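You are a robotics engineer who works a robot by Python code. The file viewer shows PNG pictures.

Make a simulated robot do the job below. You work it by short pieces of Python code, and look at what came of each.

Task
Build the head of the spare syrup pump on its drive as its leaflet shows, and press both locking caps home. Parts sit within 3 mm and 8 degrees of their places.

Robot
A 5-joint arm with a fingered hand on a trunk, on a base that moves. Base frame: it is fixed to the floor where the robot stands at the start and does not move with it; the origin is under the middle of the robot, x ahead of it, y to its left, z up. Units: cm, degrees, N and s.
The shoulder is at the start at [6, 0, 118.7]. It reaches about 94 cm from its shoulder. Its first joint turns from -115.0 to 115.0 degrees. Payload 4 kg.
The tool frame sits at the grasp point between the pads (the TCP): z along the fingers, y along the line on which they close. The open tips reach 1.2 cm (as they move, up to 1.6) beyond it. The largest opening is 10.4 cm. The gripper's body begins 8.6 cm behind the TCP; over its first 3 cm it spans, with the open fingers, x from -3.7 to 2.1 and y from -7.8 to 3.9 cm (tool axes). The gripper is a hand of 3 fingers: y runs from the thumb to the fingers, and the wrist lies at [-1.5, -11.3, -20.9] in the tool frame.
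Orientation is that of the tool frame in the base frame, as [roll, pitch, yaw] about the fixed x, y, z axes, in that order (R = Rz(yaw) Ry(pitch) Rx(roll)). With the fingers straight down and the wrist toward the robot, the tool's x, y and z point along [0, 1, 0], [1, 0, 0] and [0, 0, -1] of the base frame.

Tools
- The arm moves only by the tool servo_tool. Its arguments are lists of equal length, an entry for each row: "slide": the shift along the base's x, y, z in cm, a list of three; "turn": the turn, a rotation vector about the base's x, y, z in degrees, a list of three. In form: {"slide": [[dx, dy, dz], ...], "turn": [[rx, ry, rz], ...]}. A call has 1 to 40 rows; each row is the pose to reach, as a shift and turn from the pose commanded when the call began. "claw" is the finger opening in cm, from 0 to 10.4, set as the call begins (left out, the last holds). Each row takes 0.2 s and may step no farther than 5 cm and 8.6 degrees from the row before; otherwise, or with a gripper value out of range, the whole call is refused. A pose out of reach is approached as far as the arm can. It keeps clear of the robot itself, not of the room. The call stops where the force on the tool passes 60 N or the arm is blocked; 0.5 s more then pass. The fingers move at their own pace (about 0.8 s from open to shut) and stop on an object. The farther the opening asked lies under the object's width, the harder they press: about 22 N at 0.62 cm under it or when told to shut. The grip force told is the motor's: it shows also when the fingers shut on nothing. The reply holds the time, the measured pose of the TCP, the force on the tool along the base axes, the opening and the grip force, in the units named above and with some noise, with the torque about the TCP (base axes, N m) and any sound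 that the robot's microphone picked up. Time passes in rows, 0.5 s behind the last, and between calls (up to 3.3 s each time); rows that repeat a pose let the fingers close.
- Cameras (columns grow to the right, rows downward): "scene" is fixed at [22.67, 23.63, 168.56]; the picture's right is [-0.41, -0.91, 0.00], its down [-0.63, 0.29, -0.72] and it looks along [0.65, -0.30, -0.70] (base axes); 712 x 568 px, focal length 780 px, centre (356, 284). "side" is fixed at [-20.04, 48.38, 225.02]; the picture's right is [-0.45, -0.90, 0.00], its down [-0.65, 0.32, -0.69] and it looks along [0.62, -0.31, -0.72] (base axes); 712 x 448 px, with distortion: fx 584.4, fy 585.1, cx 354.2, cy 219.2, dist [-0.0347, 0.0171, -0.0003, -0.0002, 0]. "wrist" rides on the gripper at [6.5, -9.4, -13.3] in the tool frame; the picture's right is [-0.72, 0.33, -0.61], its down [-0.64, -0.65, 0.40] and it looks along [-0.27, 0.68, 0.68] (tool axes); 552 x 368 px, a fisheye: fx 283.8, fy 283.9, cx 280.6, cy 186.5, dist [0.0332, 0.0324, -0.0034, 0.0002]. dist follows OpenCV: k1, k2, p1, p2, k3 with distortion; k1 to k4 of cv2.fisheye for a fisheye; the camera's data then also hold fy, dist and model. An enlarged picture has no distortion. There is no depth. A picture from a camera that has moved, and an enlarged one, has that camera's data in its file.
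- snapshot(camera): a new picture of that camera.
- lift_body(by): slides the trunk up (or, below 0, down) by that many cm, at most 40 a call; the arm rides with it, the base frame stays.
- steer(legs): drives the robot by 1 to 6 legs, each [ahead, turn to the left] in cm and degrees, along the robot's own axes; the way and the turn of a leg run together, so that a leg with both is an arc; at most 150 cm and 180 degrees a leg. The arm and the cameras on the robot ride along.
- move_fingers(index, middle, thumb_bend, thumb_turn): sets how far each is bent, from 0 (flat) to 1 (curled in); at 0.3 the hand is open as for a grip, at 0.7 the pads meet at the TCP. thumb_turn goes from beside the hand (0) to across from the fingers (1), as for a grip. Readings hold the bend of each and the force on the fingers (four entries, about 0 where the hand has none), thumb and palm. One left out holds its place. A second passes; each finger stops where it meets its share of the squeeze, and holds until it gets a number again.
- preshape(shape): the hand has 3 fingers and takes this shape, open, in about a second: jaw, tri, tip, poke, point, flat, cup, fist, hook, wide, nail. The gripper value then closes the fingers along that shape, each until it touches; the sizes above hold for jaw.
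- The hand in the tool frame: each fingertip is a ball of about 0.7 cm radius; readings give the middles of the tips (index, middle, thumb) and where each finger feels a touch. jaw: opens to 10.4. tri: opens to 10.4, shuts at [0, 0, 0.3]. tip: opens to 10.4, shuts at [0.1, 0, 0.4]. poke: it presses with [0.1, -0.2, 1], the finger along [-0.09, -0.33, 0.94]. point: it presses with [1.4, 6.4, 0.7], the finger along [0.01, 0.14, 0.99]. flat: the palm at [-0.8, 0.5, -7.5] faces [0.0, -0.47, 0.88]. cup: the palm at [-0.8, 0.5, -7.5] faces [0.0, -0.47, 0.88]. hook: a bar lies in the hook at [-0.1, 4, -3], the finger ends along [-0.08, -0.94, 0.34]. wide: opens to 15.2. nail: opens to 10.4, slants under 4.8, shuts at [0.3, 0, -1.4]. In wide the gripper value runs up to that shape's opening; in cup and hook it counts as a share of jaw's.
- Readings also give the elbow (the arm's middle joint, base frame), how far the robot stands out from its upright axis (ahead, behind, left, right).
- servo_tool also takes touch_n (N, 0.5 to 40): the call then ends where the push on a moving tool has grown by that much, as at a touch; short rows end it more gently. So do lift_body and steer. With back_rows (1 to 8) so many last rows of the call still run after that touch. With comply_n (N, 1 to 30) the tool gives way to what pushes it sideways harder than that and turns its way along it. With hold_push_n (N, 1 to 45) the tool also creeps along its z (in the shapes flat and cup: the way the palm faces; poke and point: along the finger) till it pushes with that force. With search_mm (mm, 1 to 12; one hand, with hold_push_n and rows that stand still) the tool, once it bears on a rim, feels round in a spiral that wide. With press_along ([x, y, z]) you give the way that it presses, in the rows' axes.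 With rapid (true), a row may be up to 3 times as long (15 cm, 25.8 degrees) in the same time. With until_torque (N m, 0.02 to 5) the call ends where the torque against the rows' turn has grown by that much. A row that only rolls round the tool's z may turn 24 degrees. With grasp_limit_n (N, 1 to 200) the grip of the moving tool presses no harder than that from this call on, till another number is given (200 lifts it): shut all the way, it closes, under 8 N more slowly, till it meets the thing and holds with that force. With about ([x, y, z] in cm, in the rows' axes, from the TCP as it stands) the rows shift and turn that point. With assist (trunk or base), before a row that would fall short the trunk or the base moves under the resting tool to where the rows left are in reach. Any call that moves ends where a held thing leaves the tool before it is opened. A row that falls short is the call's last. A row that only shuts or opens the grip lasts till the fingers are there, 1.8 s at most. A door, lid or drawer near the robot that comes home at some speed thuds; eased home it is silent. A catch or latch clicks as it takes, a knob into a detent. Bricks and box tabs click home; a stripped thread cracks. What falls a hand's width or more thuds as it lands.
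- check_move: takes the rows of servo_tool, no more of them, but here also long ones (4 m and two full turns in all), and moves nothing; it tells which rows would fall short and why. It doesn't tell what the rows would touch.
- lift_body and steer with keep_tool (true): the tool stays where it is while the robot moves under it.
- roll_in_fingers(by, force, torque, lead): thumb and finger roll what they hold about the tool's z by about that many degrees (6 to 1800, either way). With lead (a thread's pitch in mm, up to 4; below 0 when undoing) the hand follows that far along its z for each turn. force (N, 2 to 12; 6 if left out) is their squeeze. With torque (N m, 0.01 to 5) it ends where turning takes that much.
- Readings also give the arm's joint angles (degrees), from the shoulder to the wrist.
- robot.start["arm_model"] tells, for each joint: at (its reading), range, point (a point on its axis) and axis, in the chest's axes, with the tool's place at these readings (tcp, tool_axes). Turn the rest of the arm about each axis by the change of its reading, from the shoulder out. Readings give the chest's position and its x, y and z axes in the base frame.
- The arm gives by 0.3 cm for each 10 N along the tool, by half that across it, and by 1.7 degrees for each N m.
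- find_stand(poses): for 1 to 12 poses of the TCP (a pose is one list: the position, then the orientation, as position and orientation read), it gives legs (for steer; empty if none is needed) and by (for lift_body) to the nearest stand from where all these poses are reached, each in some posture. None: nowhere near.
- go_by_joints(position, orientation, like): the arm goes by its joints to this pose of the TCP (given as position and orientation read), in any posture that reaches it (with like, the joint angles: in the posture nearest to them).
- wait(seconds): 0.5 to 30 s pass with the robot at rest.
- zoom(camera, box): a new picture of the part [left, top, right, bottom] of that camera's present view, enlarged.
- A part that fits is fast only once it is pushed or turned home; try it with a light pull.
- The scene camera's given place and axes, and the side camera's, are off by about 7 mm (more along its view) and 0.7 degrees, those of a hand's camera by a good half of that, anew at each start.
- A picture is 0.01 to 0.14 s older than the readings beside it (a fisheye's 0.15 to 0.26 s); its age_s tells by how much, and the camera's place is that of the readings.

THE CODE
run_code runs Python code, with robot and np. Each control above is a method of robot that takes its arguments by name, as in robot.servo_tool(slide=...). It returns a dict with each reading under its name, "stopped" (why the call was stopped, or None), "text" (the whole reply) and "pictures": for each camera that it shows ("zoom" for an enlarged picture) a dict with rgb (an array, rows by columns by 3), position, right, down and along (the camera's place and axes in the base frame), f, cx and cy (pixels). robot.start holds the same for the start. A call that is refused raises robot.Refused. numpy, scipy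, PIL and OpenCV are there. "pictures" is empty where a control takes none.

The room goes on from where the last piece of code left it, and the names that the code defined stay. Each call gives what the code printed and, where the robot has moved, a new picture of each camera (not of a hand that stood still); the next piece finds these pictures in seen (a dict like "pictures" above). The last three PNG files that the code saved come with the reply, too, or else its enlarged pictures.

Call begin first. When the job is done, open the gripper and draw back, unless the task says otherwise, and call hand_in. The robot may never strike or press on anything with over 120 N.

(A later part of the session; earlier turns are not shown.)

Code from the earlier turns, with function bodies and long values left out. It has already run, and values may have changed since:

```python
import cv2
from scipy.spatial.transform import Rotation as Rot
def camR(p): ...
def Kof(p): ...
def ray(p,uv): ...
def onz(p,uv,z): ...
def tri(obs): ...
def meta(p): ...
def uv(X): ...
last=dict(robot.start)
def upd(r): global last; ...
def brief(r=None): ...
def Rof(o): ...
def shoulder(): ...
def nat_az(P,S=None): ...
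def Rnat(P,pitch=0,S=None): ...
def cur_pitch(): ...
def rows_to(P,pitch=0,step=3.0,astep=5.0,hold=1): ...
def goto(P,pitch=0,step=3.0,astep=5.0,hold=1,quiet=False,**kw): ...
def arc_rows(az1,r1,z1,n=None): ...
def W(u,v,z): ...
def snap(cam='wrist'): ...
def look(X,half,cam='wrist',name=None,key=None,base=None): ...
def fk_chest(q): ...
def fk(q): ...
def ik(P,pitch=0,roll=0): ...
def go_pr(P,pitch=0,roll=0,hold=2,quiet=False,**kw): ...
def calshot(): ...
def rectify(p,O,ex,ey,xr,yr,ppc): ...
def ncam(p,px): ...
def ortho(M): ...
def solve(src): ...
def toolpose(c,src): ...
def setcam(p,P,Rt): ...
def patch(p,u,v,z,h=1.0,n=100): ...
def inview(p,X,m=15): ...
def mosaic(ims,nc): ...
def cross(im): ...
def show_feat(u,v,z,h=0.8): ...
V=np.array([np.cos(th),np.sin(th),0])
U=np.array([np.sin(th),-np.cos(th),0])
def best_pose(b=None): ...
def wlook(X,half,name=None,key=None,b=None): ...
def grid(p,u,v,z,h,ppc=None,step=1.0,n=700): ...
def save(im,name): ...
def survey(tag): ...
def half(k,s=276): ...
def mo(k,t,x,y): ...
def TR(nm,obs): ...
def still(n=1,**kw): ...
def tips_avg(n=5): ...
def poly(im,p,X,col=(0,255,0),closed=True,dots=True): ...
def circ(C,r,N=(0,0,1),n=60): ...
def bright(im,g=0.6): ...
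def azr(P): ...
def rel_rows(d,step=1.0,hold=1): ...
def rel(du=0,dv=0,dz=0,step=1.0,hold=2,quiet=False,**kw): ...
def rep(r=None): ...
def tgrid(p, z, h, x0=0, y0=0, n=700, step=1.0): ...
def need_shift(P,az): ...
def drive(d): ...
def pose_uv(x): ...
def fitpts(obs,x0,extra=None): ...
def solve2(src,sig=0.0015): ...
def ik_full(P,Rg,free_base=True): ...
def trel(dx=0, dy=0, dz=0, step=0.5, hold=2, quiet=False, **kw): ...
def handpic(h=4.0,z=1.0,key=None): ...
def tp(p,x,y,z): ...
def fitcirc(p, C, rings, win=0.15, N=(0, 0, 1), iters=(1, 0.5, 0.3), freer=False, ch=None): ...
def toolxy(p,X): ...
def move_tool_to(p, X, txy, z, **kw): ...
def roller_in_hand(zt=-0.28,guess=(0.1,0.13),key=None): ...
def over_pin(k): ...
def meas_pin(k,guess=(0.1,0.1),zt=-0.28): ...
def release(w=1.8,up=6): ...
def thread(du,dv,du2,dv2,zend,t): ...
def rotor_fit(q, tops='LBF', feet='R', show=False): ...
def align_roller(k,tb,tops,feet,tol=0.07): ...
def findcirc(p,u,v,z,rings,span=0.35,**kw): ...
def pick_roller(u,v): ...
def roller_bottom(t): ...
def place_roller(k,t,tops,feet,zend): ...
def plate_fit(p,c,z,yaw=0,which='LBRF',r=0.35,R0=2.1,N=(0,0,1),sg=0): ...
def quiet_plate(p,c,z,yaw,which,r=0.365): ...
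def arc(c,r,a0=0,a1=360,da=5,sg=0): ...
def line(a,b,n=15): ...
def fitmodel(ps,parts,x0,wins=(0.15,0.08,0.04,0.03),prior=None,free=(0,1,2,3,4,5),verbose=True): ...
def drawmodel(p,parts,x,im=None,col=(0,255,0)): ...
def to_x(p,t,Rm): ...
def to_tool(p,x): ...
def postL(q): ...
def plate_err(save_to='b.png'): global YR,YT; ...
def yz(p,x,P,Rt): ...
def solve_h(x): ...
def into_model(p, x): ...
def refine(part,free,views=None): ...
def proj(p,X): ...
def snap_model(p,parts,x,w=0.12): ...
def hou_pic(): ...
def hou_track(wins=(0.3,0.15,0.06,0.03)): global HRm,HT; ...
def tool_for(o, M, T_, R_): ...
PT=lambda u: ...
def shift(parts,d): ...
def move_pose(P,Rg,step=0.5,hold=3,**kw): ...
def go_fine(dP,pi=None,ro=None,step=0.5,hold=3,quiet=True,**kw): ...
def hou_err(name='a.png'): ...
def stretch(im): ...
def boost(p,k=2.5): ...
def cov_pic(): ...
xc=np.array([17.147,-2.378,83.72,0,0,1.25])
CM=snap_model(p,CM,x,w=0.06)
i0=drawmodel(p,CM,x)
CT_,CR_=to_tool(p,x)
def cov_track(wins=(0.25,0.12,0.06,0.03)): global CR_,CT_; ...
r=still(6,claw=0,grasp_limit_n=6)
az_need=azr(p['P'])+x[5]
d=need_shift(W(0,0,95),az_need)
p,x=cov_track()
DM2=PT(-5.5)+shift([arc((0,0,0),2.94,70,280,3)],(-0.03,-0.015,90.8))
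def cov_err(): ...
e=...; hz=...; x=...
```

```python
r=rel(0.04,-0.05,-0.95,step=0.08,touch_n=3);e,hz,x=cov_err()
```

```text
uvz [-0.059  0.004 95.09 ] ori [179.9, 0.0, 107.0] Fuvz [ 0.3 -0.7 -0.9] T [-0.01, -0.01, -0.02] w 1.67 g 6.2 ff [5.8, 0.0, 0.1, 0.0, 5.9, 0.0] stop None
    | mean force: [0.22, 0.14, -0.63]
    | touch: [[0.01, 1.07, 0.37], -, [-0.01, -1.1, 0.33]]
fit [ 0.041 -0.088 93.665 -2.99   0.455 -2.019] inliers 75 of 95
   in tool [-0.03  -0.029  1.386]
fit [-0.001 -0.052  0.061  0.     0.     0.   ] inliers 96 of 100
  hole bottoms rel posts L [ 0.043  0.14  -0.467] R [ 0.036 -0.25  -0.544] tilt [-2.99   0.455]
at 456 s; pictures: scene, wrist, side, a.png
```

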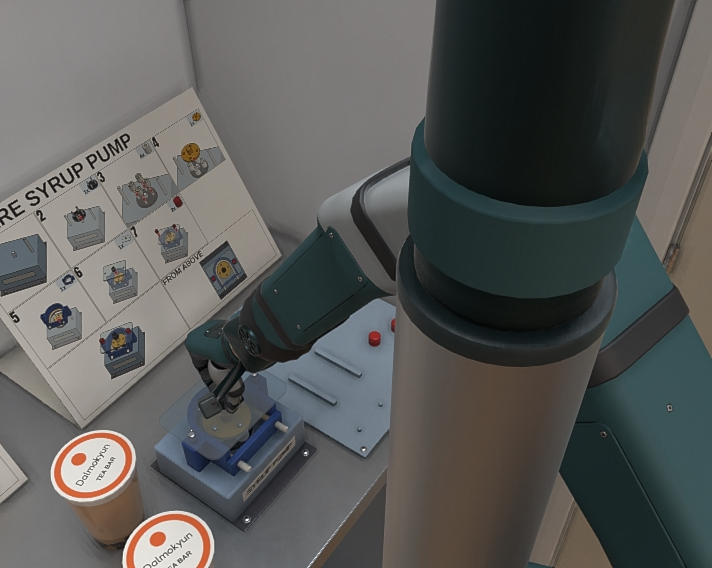

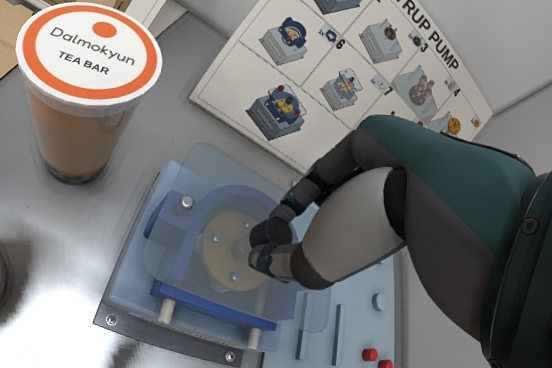

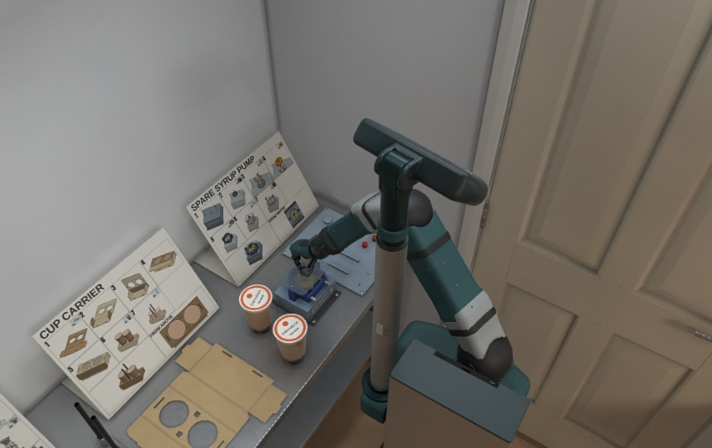

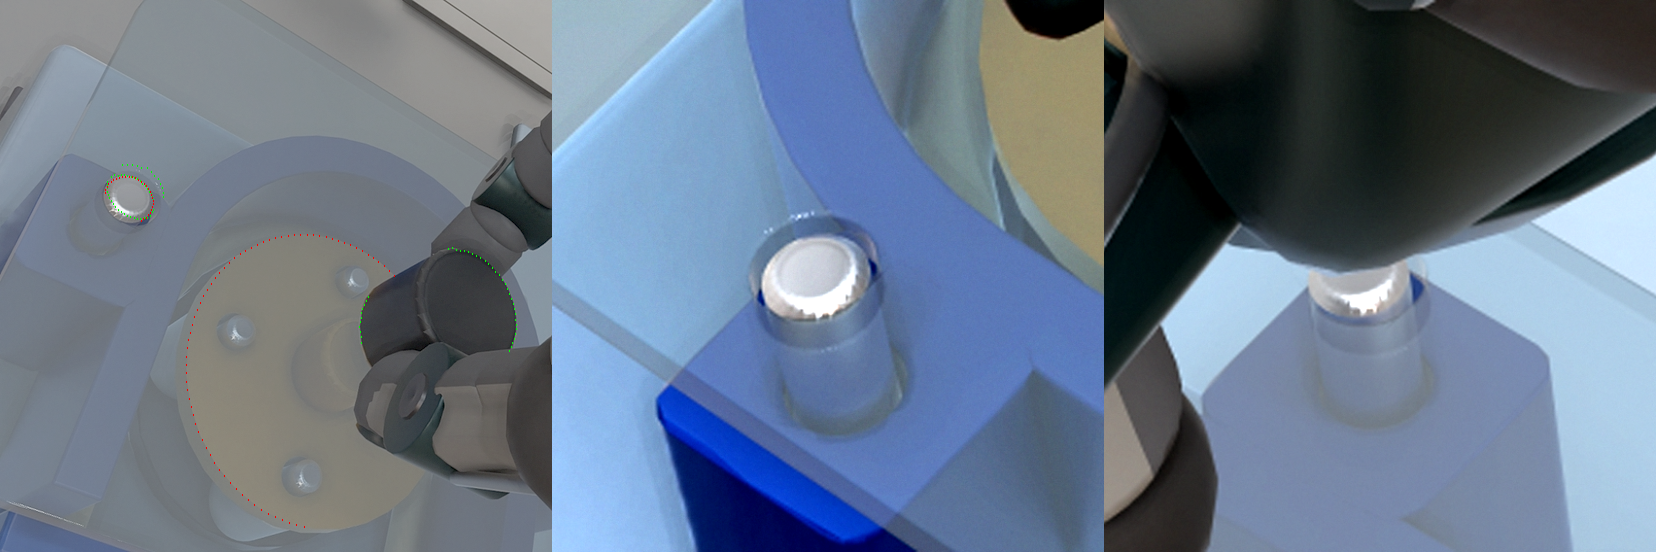

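```python
r=rel(0,0,-1.25,step=0.1,touch_n=3)
release(3.2)
go_pr(W(3,1,101),0,0,hold=3,quiet=True)
q=wlook(W(0,-0.5,91.5),8,'a.png','s10');k=wlook(W(0,0,93.5),2.5)
x=fitmodel(k,[arc((0,0,1.72),1.09,-30,130,5),arc((0,0,0),1.09,160,310,5)],[0,0,92.75,0,0,0],free=(0,1,2))
look(W(0,0,92),8,cam='scene',name='b.png')
ims=[]
for u_ in(-5.5,5.5):
    h_=wlook(W(u_,0,93),1.5);ims.append(stretch(grid(h_,u_,0,92.75,1,n=400,step=0.5)))
save(np.hstack(ims),'c.png')
```

```text
uvz [-0.04   0.016 94.08 ] ori [179.9, 0.0, 107.0] Fuvz [ 0.7 -0.6  0.1] T [0.01, -0.03, 0.02] w 1.64 g 5.7 ff [6.2, 0.0, 0.0, 0.1, 6.5, 0.0] stop stopped in row 13: the force on the tool changed by as much as was asked; the commanded pose now lies on the row's line, as far along as the tool got
    | touch: [[-0.04, 1.09, 0.39], -, [-0.04, -1.09, 0.25]]
    | stopped in row 13: the force on the tool changed by as much as was asked; the commanded pose now lies on the row's line, as far along as the tool got
uvz [  0.008  -0.139 100.07 ] ori [180.0, 0.0, 107.0] Fuvz [ 0.4  0.6 -0.4] T [0.01, -0.03, -0.03] w 3.23 g 0.1 ff [0.0, 0.0, 0.0, 0.0, 0.1, 0.1] stop None
    | mean force: [-0.32, 0.04, -0.06]
fit [ 0.035 -0.011 92.59   0.     0.     0.   ] inliers 61 of 62
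at 464 s; pictures: scene, wrist, side, a.png, b.png, c.png
```

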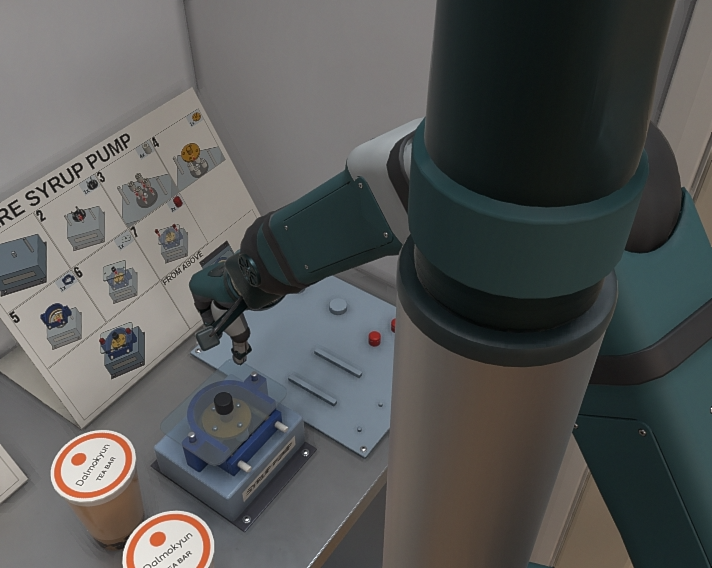

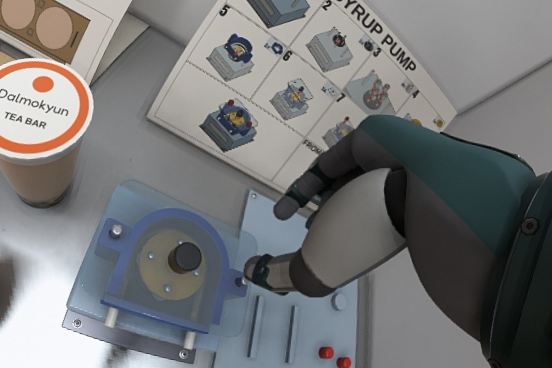

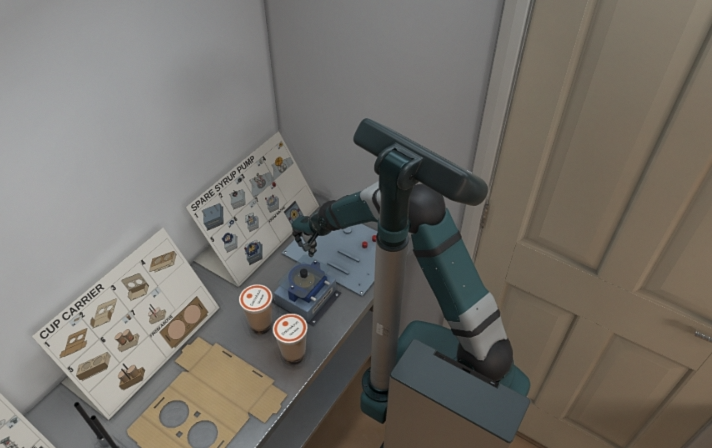

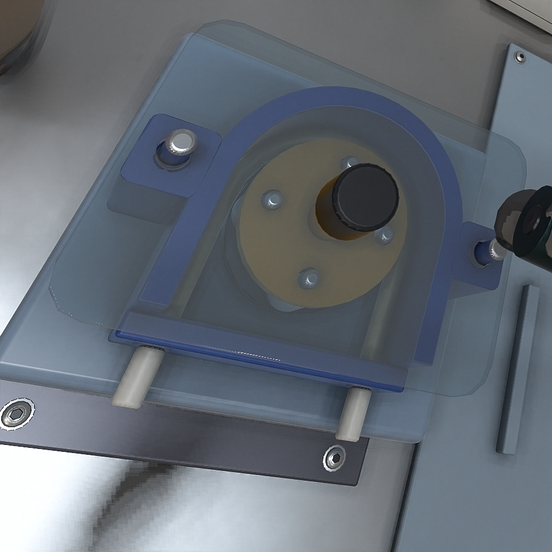

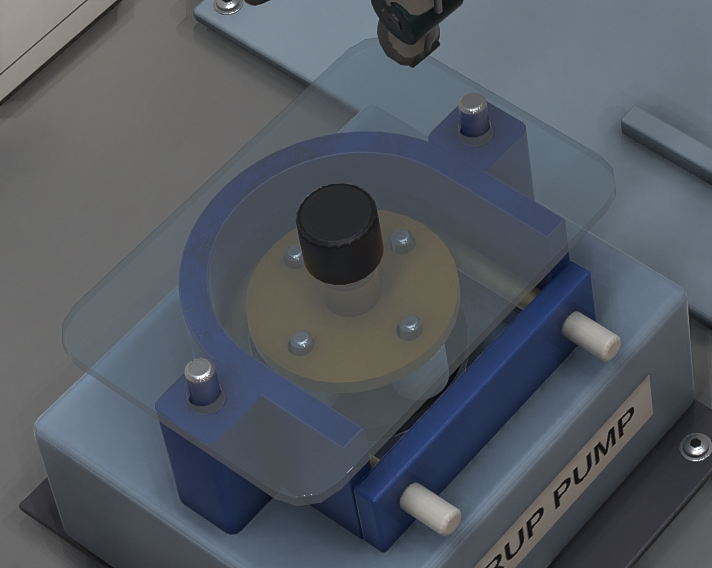

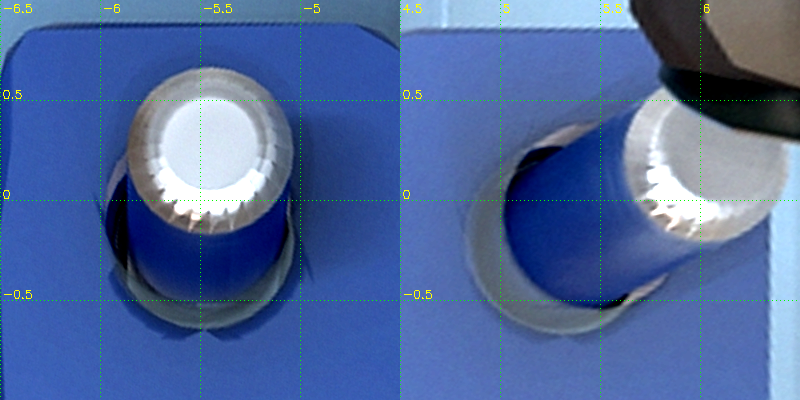

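```python
drive(13)
upd(robot.preshape(shape='tri'))
go_pr(W(30,2,97),hold=3,quiet=True,claw=2.4);b=snap();ca=[wlook(W(u_,v_,83.5),1.8,b=b) for u_,v_ in((26.45,-3.9),(30.6,-5.1))]
go_pr(W(26.45,-4,89),hold=3,quiet=True);cb=wlook(W(26.45,-3.9,83.5),1.8)
save(bright(np.hstack([ca[0]['rgb'],ca[1]['rgb'],cb['rgb']])),'a.png')
save(bright(np.hstack([grid(ca[0],26.45,-3.9,84.0,1.6,n=480,step=0.5),grid(ca[1],30.6,-5.1,84.0,1.6,n=480,step=0.5),grid(cb,26.45,-3.9,84.0,1.6,n=480,step=0.5)])),'b.png');print(uv(ca[0]['position']),uv(cb['position']))
```

```text
uvz [ 15.397   1.482 100.95 ] ori [-179.7, 0.0, 104.7] Fuvz [-0.4 -0.6  0.2] T [0.02, 0.01, 0.0] w 3.23 g 0.0 ff [0.0, 0.0, 0.0, 0.0, 0.0, 0.0] stop None
base [27.73, -9.55, -58.7] shoulder [  0.802 -57.29  118.67 ]
[ 20.045  -3.637 110.032] [ 16.174  -9.879 102.057]
at 472 s; pictures: scene, wrist, side, a.png, b.png
```

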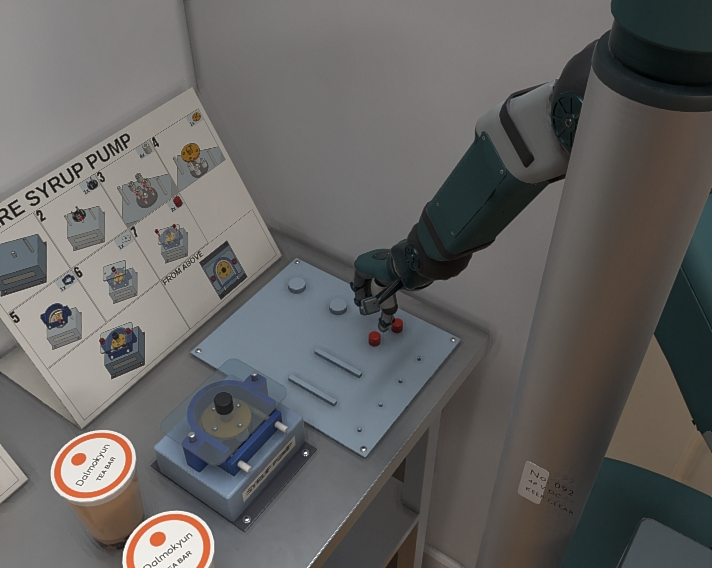

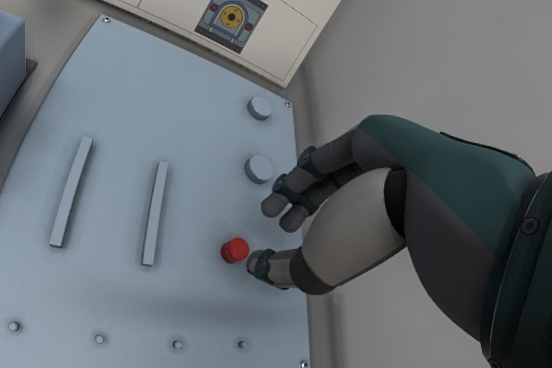

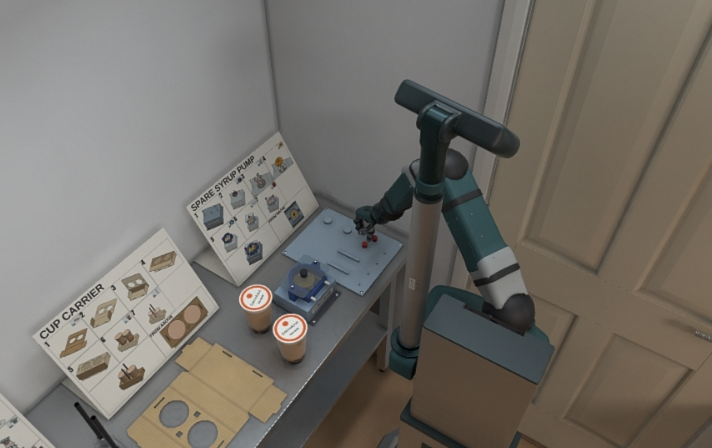

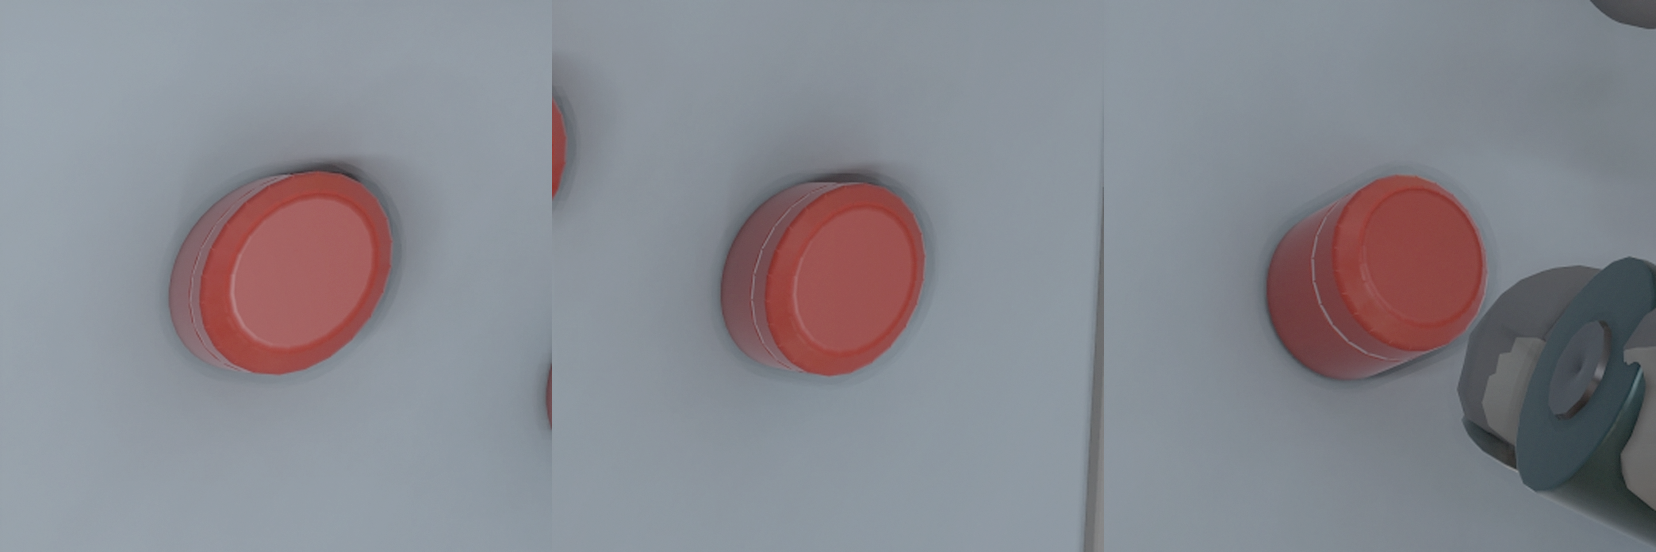

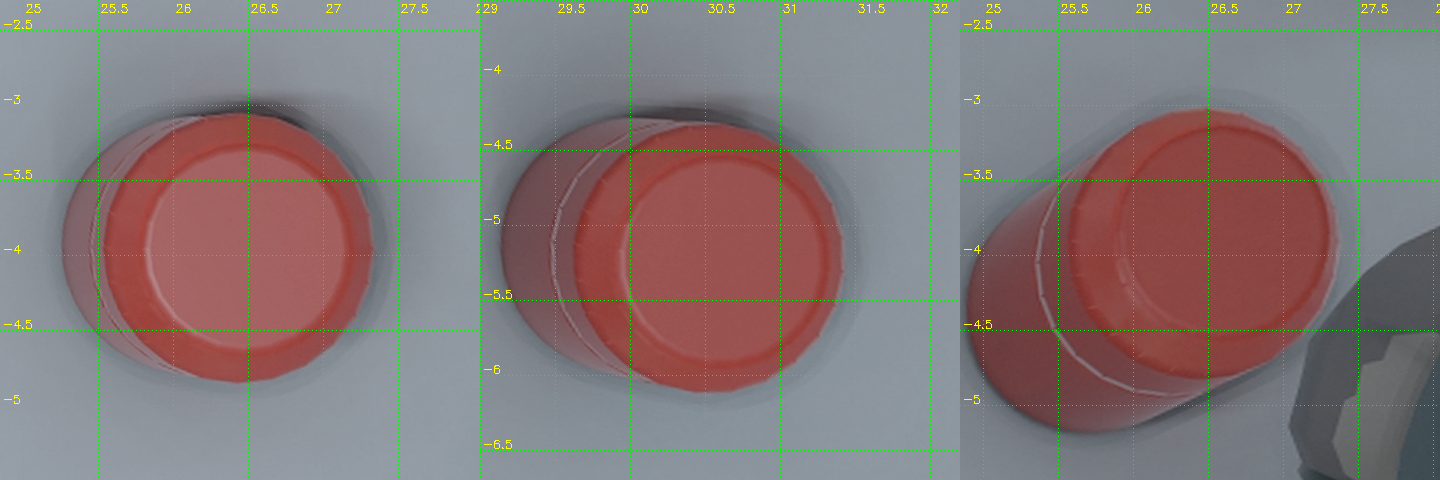

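```python
KP=[arc((0,0,1.47),0.9,-10,125,5),arc((0,0,0.03),0.9,135,225,5),arc((0,0,1.47),0.9,135,250,6)]
def cap_pic(): return handpic(2.4,0.5)
def rot_parts(parts,deg):
    Rm=Rot.from_euler('z',deg,degrees=True).as_matrix();return [(X@Rm.T,Tn@Rm.T) for X,Tn in parts]
def pick_cap(u,v):
    global KG,KT,KR
    go_pr(W(u,v,89),hold=3,quiet=True)
    az=azr(W(u,v,0));p=wlook(W(u,v,83.4),1.8);x=fitmodel(p,KP,[u,v,82.58,0,0,-az],wins=(0.3,0.15,0.06,0.03),free=(0,1))
    move_tool_to(p,W(*x[:3]),(0,-0.03),86.2,step=1,hold=0,quiet=True);r=rel(0,0,-2.2,step=0.3,touch_n=3.5,quiet=True);assert not r['stopped']
    for i in range(4):
        p=cap_pic();x=fitmodel(p,KP,x,wins=(0.25,0.12,0.06,0.03),free=(0,1));t=toolxy(p,W(*x[:3]));print(t)
        if (abs(t[0])<0.07 and abs(t[1]+0.03)<0.12 and abs(t[2]-1.4)<0.15) or i==3: break
        d=W(*x[:3])-p['Rt']@np.array([0,-0.03,1.4])-p['P'];rel(0.8*d@U,0.8*d@V,0.8*d[2],hold=3,quiet=True)
    KG=snap_model(p,KP,x,w=0.07);i0=drawmodel(p,KG,x);KT,KR=to_tool(p,x)
    r=still(6,claw=0,grasp_limit_n=6);rep();print(r['fingertips'])
    rel(0,0,0.8,step=0.3,quiet=True);p,x=cap_track();save(np.hstack([i0,drawmodel(p,KG,x)]),'b.png')
def cap_track():
    global KT,KR
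    p=cap_pic();x0=to_x(p,KT,KR);x=fitmodel(p,KG,x0,wins=(0.2,0.1,0.05,0.03),free=(0,1,2,3,4),prior=(x0,[.3,.3,.03,5,5,4]));KT,KR=to_tool(p,x);print('   in tool',KT);return p,x
upd(robot.preshape(shape='tip'));still(3,claw=2.8)
pick_cap(26.45,-3.93)
```

```text
fit [ 26.491  -3.987  82.58    0.      0.    -27.124] inliers 57 of 65
fit [ 26.504  -4.033  82.58    0.      0.    -27.124] inliers 62 of 65
[-0.073 -0.211  1.615]
fit [ 26.443  -3.927  82.58    0.      0.    -27.124] inliers 60 of 65
[ 0.038 -0.046  1.406]
   part 27 26 0.0;   part 18 18 0.0;   part 20 16 0.007;
uvz [26.472 -3.898 83.99 ] ori [180.0, 0.0, 93.1] Fuvz [-0.5 -0.3 -0.1] T [-0.02, -0.01, 0.03] w 1.59 g 5.7 ff [5.0, 0.1, 0.0, 0.0, 4.9, 0.1] stop None
    | mean force: [0.04, -0.07, 0.08]
    | touch: [[0.04, 0.91, 0.25], -, [0.14, -0.82, 0.26]]
[[0.06, 1.5, 0.43], [-0.92, -0.36, -5.77], [0.11, -1.35, 0.25]]
fit [ 26.463  -3.94   83.364  -1.272  -0.222 -27.138] inliers 63 of 60
   in tool [-0.015  0.077  1.412]
at 483 s; pictures: scene, wrist, side, b.png
```

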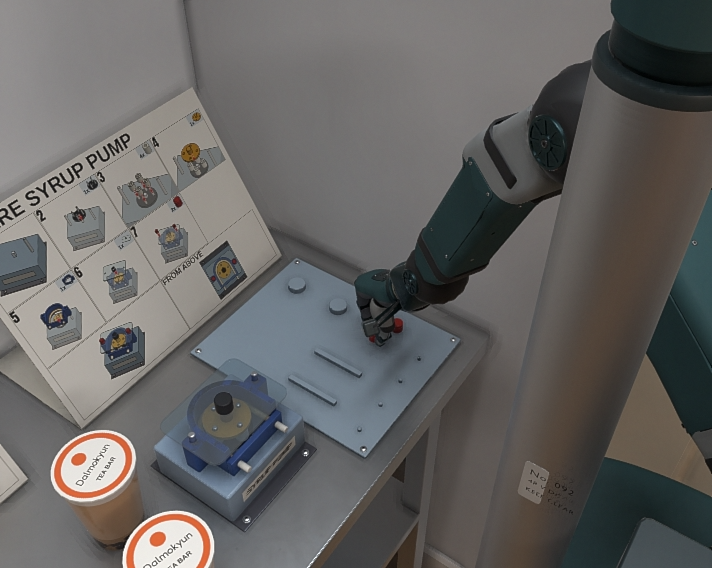

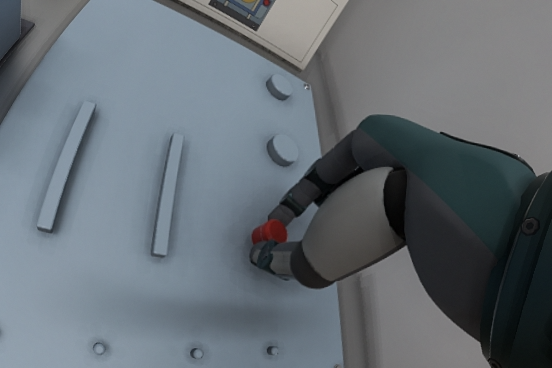

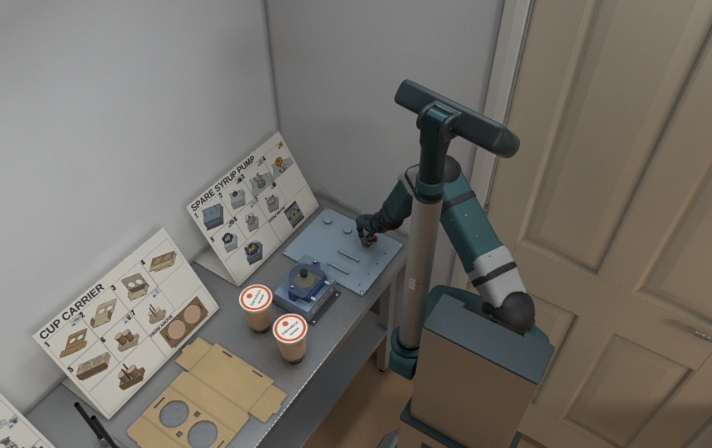

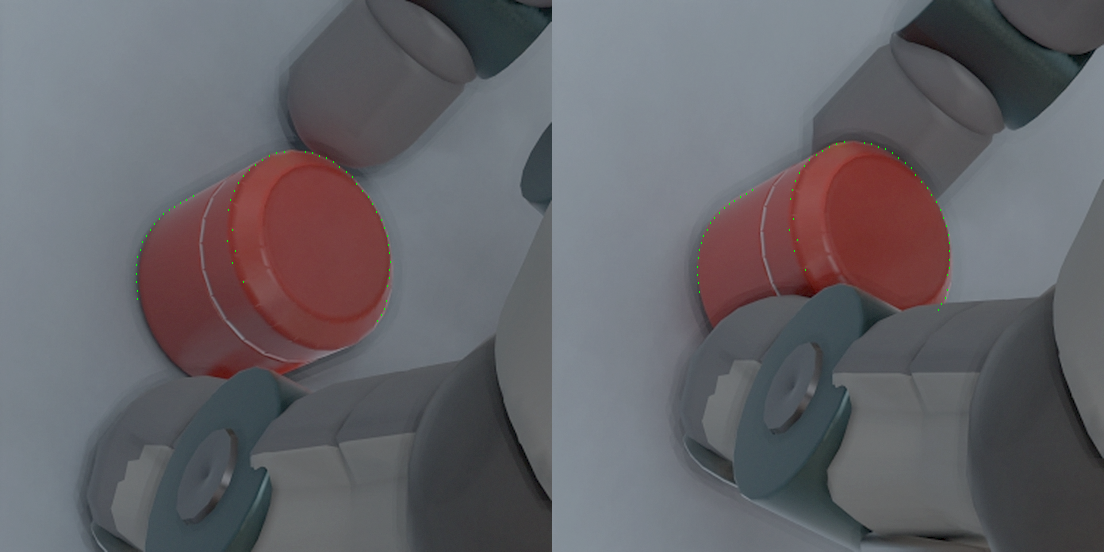

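```python
rep()
print(KT, KR)
print(last.keys())
```

```text
uvz [26.392 -4.036 84.83 ] ori [180.0, 0.0, 93.1] Fuvz [ 0.4 -0.3  0.9] T [-0.02, 0.0, -0.01] w 1.59 g 5.8 ff [5.0, 0.1, 0.1, 0.1, 5.0, 0.0] stop None
    | 6.95 times; it has an f, cx and cy of its own
[-0.015  0.077  1.412] [[-1.    -0.001  0.008]
 [-0.001  1.     0.022]
 [-0.008  0.022 -1.   ]]
dict_keys(['stopped', 'text', 'time', 'position', 'orientation', 'contact_force', 'ft_torque', 'gripper_width', 'grasp_force', 'shape', 'bend', 'finger forces', 'fingertips', 'joint angles', 'elbow', 'trunk travel left (down, up)', 'robot x, y, heading', 'stands out', 'chest position', 'chest axes', 'pictures', 'arm_model', 'out of reach, approached as far as the arm can', "joints allow a turn about the tool's z of", 'cut short', 'mean force', 'taken', '2.59 times; it has an f, cx and cy of its own', '7.26 times; it has an f, cx and cy of its own', '3.43 times; it has an f, cx and cy of its own', '3.68 times; it has an f, cx and cy of its own', '2.51 times; it has an f, cx and cy of its own', '3.51 times; it has an f, cx and cy of its own', '2.54 times; it has an f, cx and cy of its own', '2.77 times; it has an f, cx and cy of its own', '3.12 times; it has an f, cx and cy of its own', '1.65 times; it has an f, cx and cy of its own', '2.93 times; it has an f, cx and cy of its own', '3.52 times; it has an f, cx and cy of its own', '2.23 times; it has an f, cx and cy of its own', '4.09 times; it has an f, cx and cy of its own', '1.89 times; it has an f, cx and cy of its own', '3.16 times; it has an f, cx and cy of its own', '3.21 times; it has an f, cx and cy of its own', '3.06 times; it has an f, cx and cy of its own', '3.15 times; it has an f, cx and cy of its own', '3.32 times; it has an f, cx and cy of its own', '3.63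 times; it has an f, cx and cy of its own', '3.01 times; it has an f, cx and cy of its own', '3.85 times; it has an f, cx and cy of its own', '4.03 times; it has an f, cx and cy of its own', '2.44 times; it has an f, cx and cy of its own', '2.41 times; it has an f, cx and cy of its own', '2.97 times; it has an f, cx and cy of its own', '3.54 times; it has an f, cx and cy of its own', '2.70 times; it has an f, cx and cy of its own', '2.79 times; it has an f, cx and cy of its own', '3.62 times; it has an f, cx and cy of its own', '3.94 times; it has an f, cx and cy of its own', '4.45 times; it has an f, cx and cy of its own', '3.05 times; it has an f, cx and cy of its own', '2.83 times; it has an f, cx and cy of its own', '3.13 times; it has an f, cx and cy of its own', '3.48 times; it has an f, cx and cy of its own', '2.61 times; it has an f, cx and cy of its own', '2.32 times; it has an f, cx and cy of its own', '3.28 times; it has an f, cx and cy of its own', '3.40 times; it has an f, cx and cy of its own', '6.68 times; it has an f, cx and cy of its own', '6.30 times; it has an f, cx and cy of its own', '2.31 times; it has an f, cx and cy of its own', '1.83 times; it has an f, cx and cy of its own', '4.75 times; it has an f, cx and cy of its own', '3.47 times; it has an f, cx and cy of its own', '2.71 times; it has an f, cx and cy of its own', '6.11 times; it has an f, cx and cy of its own', '4.51 times; it has an f, cx and cy of its own', '3.87 times; it has an f, cx and cy of its own', '6.81 times; it has an f, cx and cy of its own', '7.00 times; it has an f, cx and cy of its own', '2.37 times; it has an f, cx and cy of its own', '2.07 times; it has an f, cx and cy of its own', '5.18 times; it has an f, cx and cy of its own', '4.46 times; it has an f, cx and cy of its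 own', '5.37 times; it has an f, cx and cy of its own', '2.28 times; it has an f, cx and cy of its own', '3.66 times; it has an f, cx and cy of its own', '3.41 times; it has an f, cx and cy of its own', '4.71 times; it has an f, cx and cy of its own', '4.04 times; it has an f, cx and cy of its own', '3.11 times; it has an f, cx and cy of its own', '7.38 times; it has an f, cx and cy of its own', 'touch', '3.07 times; it has an f, cx and cy of its own', '3.44 times; it has an f, cx and cy of its own', '2.64 times; it has an f, cx and cy of its own', 'stopped in row 4', '5.91 times; it has an f, cx and cy of its own', '2.73 times; it has an f, cx and cy of its own', '5.92 times; it has an f, cx and cy of its own', '8.15 times; it has an f, cx and cy of its own', 'stopped in row 3', '3.60 times; it has an f, cx and cy of its own', '2.06 times; it has an f, cx and cy of its own', '3.79 times; it has an f, cx and cy of its own', '4.32 times; it has an f, cx and cy of its own', '3.65 times; it has an f, cx and cy of its own', '4.16 times; it has an f, cx and cy of its own', '4.27 times; it has an f, cx and cy of its own', '4.49 times; it has an f, cx and cy of its own', '3.10 times; it has an f, cx and cy of its own', '6.62 times; it has an f, cx and cy of its own', '4.47 times; it has an f, cx and cy of its own', 'stopped in row 7', '4.48 times; it has an f, cx and cy of its own', '4.14 times; it has an f, cx and cy of its own', '4.15 times; it has an f, cx and cy of its own', '4.43 times; it has an f, cx and cy of its own', '4.10 times; it has an f, cx and cy of its own', '3.81 times; it has an f, cx and cy of its own', '4.91 times; it has an f, cx and cy of its own', '4.64 times; it has an f, cx and cy of its own', '4.63 times; it has an f, cx and cy of its own', '5.79 times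; it has an f, cx and cy of its own', '11.59 times; it has an f, cx and cy of its own', '13.20 times; it has an f, cx and cy of its own', '5.87 times; it has an f, cx and cy of its own', '4.29 times; it has an f, cx and cy of its own', '7.19 times; it has an f, cx and cy of its own', '5.71 times; it has an f, cx and cy of its own', '4.86 times; it has an f, cx and cy of its own', '4.19 times; it has an f, cx and cy of its own', '4.38 times; it has an f, cx and cy of its own', '3.57 times; it has an f, cx and cy of its own', '3.59 times; it has an f, cx and cy of its own', '4.33 times; it has an f, cx and cy of its own', '10.94 times; it has an f, cx and cy of its own', '1.73 times; it has an f, cx and cy of its own', '2.43 times; it has an f, cx and cy of its own', '2.57 times; it has an f, cx and cy of its own', '1.38 times; it has an f, cx and cy of its own', '4.24 times; it has an f, cx and cy of its own', '2.03 times; it has an f, cx and cy of its own', '2.00 times; it has an f, cx and cy of its own', '1.82 times; it has an f, cx and cy of its own', '3.83 times; it has an f, cx and cy of its own', '4.84 times; it has an f, cx and cy of its own', '2.50 times; it has an f, cx and cy of its own', '4.30 times; it has an f, cx and cy of its own', '3.56 times; it has an f, cx and cy of its own', '3.45 times; it has an f, cx and cy of its own', 'stopped in row 10', '4.40 times; it has an f, cx and cy of its own', '2.24 times; it has an f, cx and cy of its own', '4.80 times; it has an f, cx and cy of its own', '1.98 times; it has an f, cx and cy of its own', '6.09 times; it has an f, cx and cy of its own', '2.48 times; it has an f, cx and cy of its own', '4.82 times; it has an f, cx and cy of its own', '1.92 times; it has an f, cx and cy of its own', '3.55 times; it has an f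, cx and cy of its own', '4.34 times; it has an f, cx and cy of its own', '16.00 times; it has an f, cx and cy of its own', 'stopped in row 13', '2.17 times; it has an f, cx and cy of its own', '4.37 times; it has an f, cx and cy of its own', '6.95 times; it has an f, cx and cy of its own'])
at 483 s; pictures: none, as the robot has not moved
```

```python
r=rel(0,0,3,step=0.8,hold=0,quiet=True)
r=rel(0,0,10.3,step=1.5,hold=1)
r=go_pr(W(10,-1,98.2),hold=1,quiet=True);rep()
r=go_pr(W(-5.5,0,98.0),hold=3,quiet=True);rep()
p,x=cap_track()
save(drawmodel(p,KG,x),'a.png')
p2=wlook(W(-5.5,0,94.5),3.5,key='lp0')
im=drawmodel(p2,PT(-5.5),[0]*6); im=drawmodel(p2,KP,x,im=im)
save(im,'b.png')
```

```text
uvz [26.571 -3.886 98.13 ] ori [180.0, 0.0, 93.1] Fuvz [-0.9  0.4 -0.2] T [0.04, -0.04, -0.01] w 1.59 g 6.1 ff [5.0, 0.0, 0.1, 0.0, 4.9, 0.0] stop None
    | touch: [[-0.08, 0.91, 0.27], -, [0.16, -0.78, 0.2]]
uvz [ 9.944 -1.044 98.05 ] ori [-179.9, -0.1, 109.3] Fuvz [-0.4 -0.   0.4] T [0.02, -0.01, 0.01] w 1.59 g 6.4 ff [5.0, 0.1, 0.0, 0.1, 5.0, 0.0] stop None
    | touch: [[-0.02, 0.93, 0.27], -, [0.1, -0.78, 0.16]]
uvz [-5.332  0.24  98.37 ] ori [180.0, -0.1, 124.5] Fuvz [ 0.7  0.5 -0.1] T [-0.01, -0.02, -0.04] w 1.41 g 5.9 ff [4.9, 0.0, 0.0, 0.1, 4.9, 0.0] stop None
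    | mean force: [-0.12, 0.52, 0.18]
    | touch: [[0.06, 0.97, 0.33], -, [0.09, -0.87, 0.29]]
fit [-5.324  0.215 96.916  0.138 -0.694  4.361] inliers 60 of 60
   in tool [0.011 0.03  1.427]
at 490 s; pictures: scene, wrist, side, a.png, b.png
```

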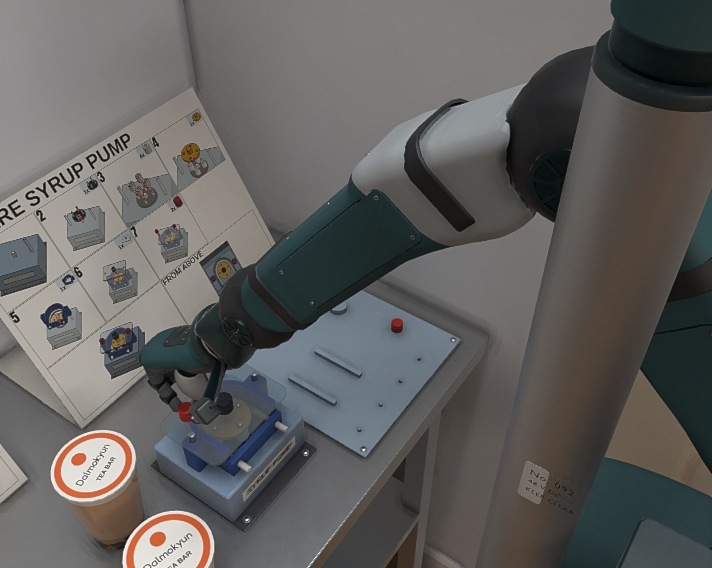

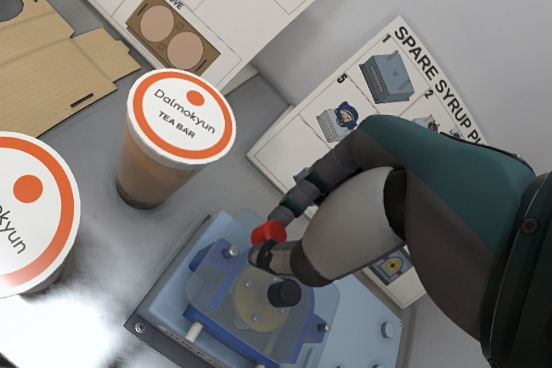

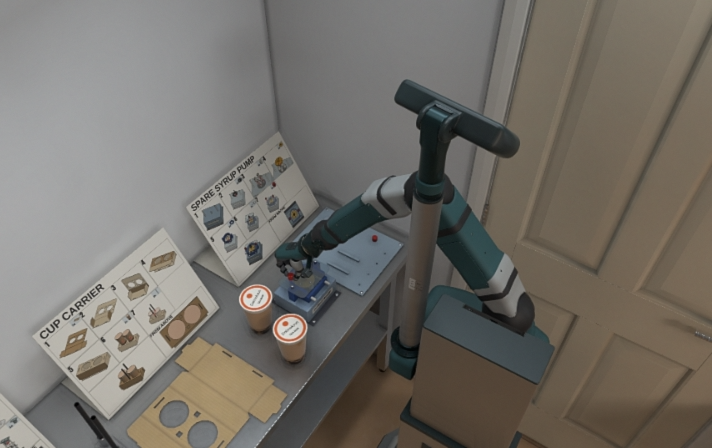

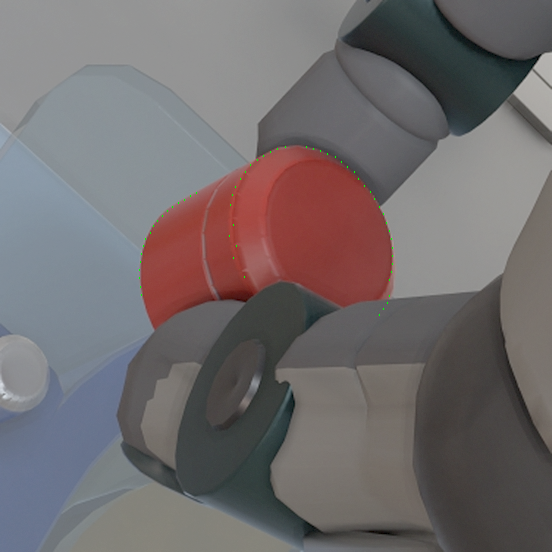

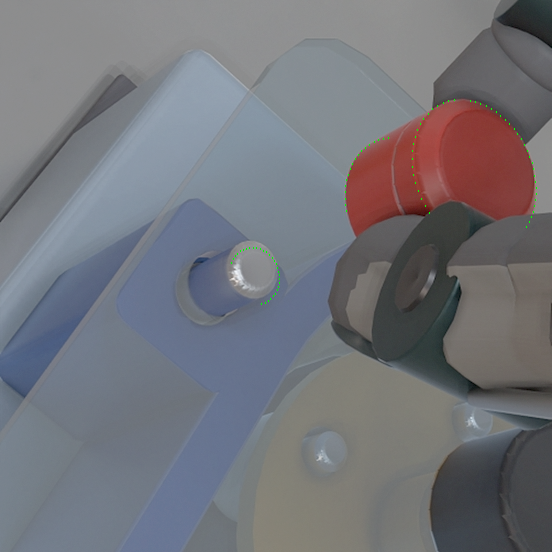

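```python
p2=wlook(W(-4.0,0,93.5),4.0,key='lp1')
xa=fitmodel(p2,PT(-5.5),[0]*6,wins=(0.2,0.1,0.05,0.03),free=(0,1))
xb=fitmodel(p2,DM2,xa,wins=(0.2,0.1,0.05,0.03),free=(0,1))
im=drawmodel(p2,DM2,xb); im=drawmodel(p2,PT(-5.5),xa,im=im,col=(255,0,255))
save(im,'a.png')
print(len(DM2),[ (a.mean(0).round(2),len(a)) for a,b in DM2])
p,x=cap_track()
print('post',np.array([-5.5,0])+xa[:2],'cap',x[:3])
```

```text
fit [-0.073  0.053  0.     0.     0.     0.   ] inliers 30 of 30
fit [-0.062  0.055  0.     0.     0.     0.   ] inliers 66 of 100
2 [(array([-5.46,  0.16, 93.62]), 30), (array([-1.57,  0.16, 90.8 ]), 70)]
fit [-5.321  0.222 96.908  0.127 -0.698  4.361] inliers 61 of 60
   in tool [0.008 0.037 1.435]
post [-5.573  0.053] cap [-5.321  0.222 96.908]
at 490 s; pictures: a.png
```

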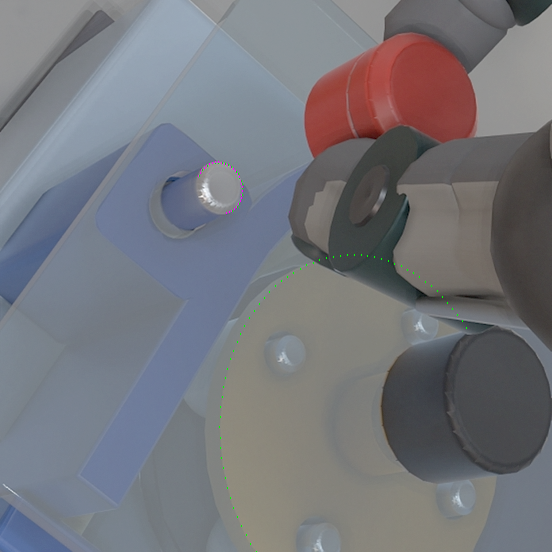

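```python
p3=wlook(W(-5.5,-0.5,93.0),3.0,key='lp2')
save(bright(grid(p3,-5.5,-0.5,92.4,3.0,n=900,step=0.5)),'a.png')
```

```text
at 490 s; pictures: a.png
```

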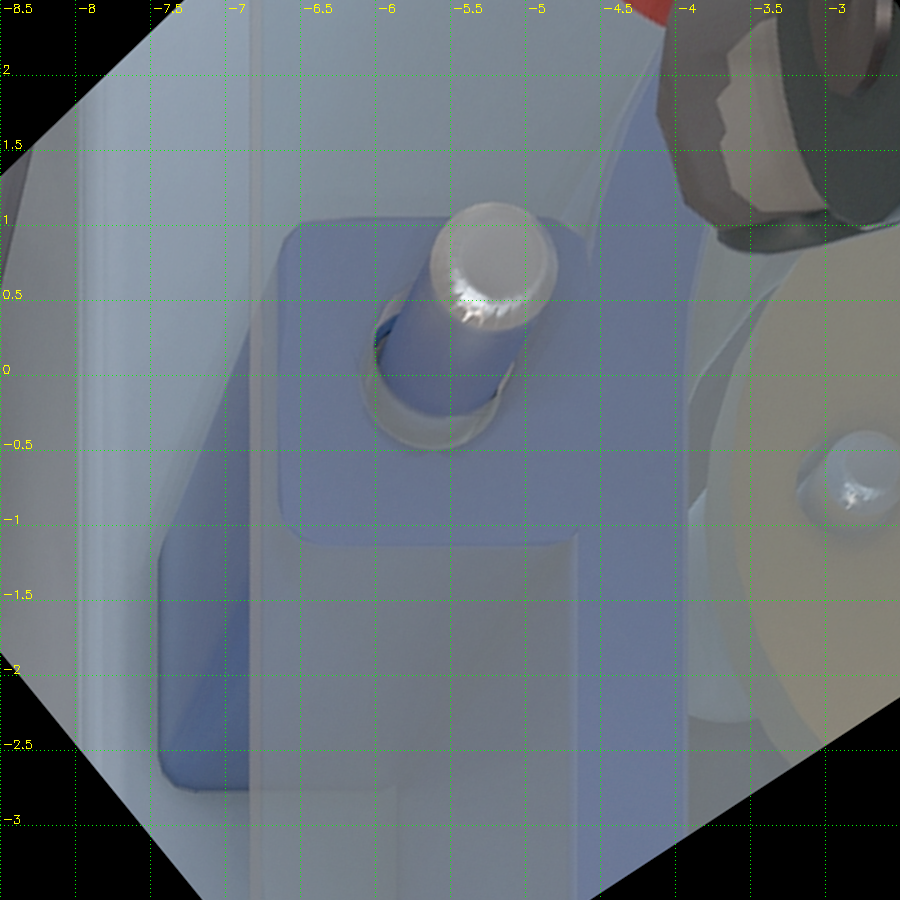

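```python
xa=fitmodel(p3,PT(-5.5),xa,wins=(0.1,0.05,0.03),free=(0,1))
ox,oy=xa[:2]
ER=[line((-6.65-ox,-0.8-oy,92.4),(-6.65-ox,0.7-oy,92.4),20),line((-6.3-ox,-1.13-oy,92.4),(-4.9-ox,-1.13-oy,92.4),20),line((-4.63-ox,-1.3-oy,92.4),(-4.63-ox,-2.8-oy,92.4),15)]
ERs=snap_model(p3,ER,xa,w=0.07)
i0=drawmodel(p3,ERs,xa)
def cap_err(u0,ref,xo,usepost=True,save_=True):
    b=snap()
    p=wlook(W(u0+0.2,0,93.8),3.0,b=b)
    xr=fitmodel(p,ref,xo,wins=(0.15,0.08,0.04,0.03),free=(0,1))
    xp=fitmodel(p,PT(u0),xr,wins=(0.1,0.05,0.03),free=(0,1)) if usepost else xr
    q,x=cap_track()
    # cap expressed with this picture's pose
    x=to_x(p,KT,KR)
    im=drawmodel(p,ref,xr);im=drawmodel(p,PT(u0),xp,im=im,col=(255,0,255));im=drawmodel(p,KG,x,im=im)
    e=np.array([u0,0])+xr[:2]-x[:2];e2=np.array([u0,0])+xp[:2]-x[:2]
    print('err by ref',e,'by post',e2,'cap z',x[2].round(2),'tilt',x[3:5])
    return im,xr,e,e2,x
r=rel(-0.25,-0.17,-1.5,step=0.5,hold=3)
im,xr,e,e2,x=cap_err(-5.5,ERs,xa)
save(np.hstack([i0,im]),'a.png')
```

```text
fit [-0.071  0.053  0.     0.     0.     0.   ] inliers 29 of 30
   part 20 20 0.009;   part 20 20 -0.009;   part 15 10 -0.02;
uvz [-5.522 -0.089 96.67 ] ori [180.0, -0.1, 125.0] Fuvz [-0.3 -0.5 -0.4] T [0.0, 0.02, -0.02] w 1.41 g 6.2 ff [5.1, 0.0, 0.0, 0.0, 5.0, 0.0] stop None
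    | mean force: [0.25, 0.03, -0.06]
    | touch: [[0.0, 0.88, 0.3], -, [0.2, -0.86, 0.2]]
fit [0.009 0.009 0.    0.    0.    0.   ] inliers 49 of 50
fit [ 0.002 -0.074  0.     0.     0.     0.   ] inliers 7 of 30
fit [-5.609 -0.055 95.192 -0.221 -0.843  4.829] inliers 60 of 60
   in tool [-0.009  0.051  1.434]
err by ref [0.118 0.063] by post [ 0.111 -0.019] cap z 95.19 tilt [-0.221 -0.843]
at 491 s; pictures: scene, wrist, side, a.png
```

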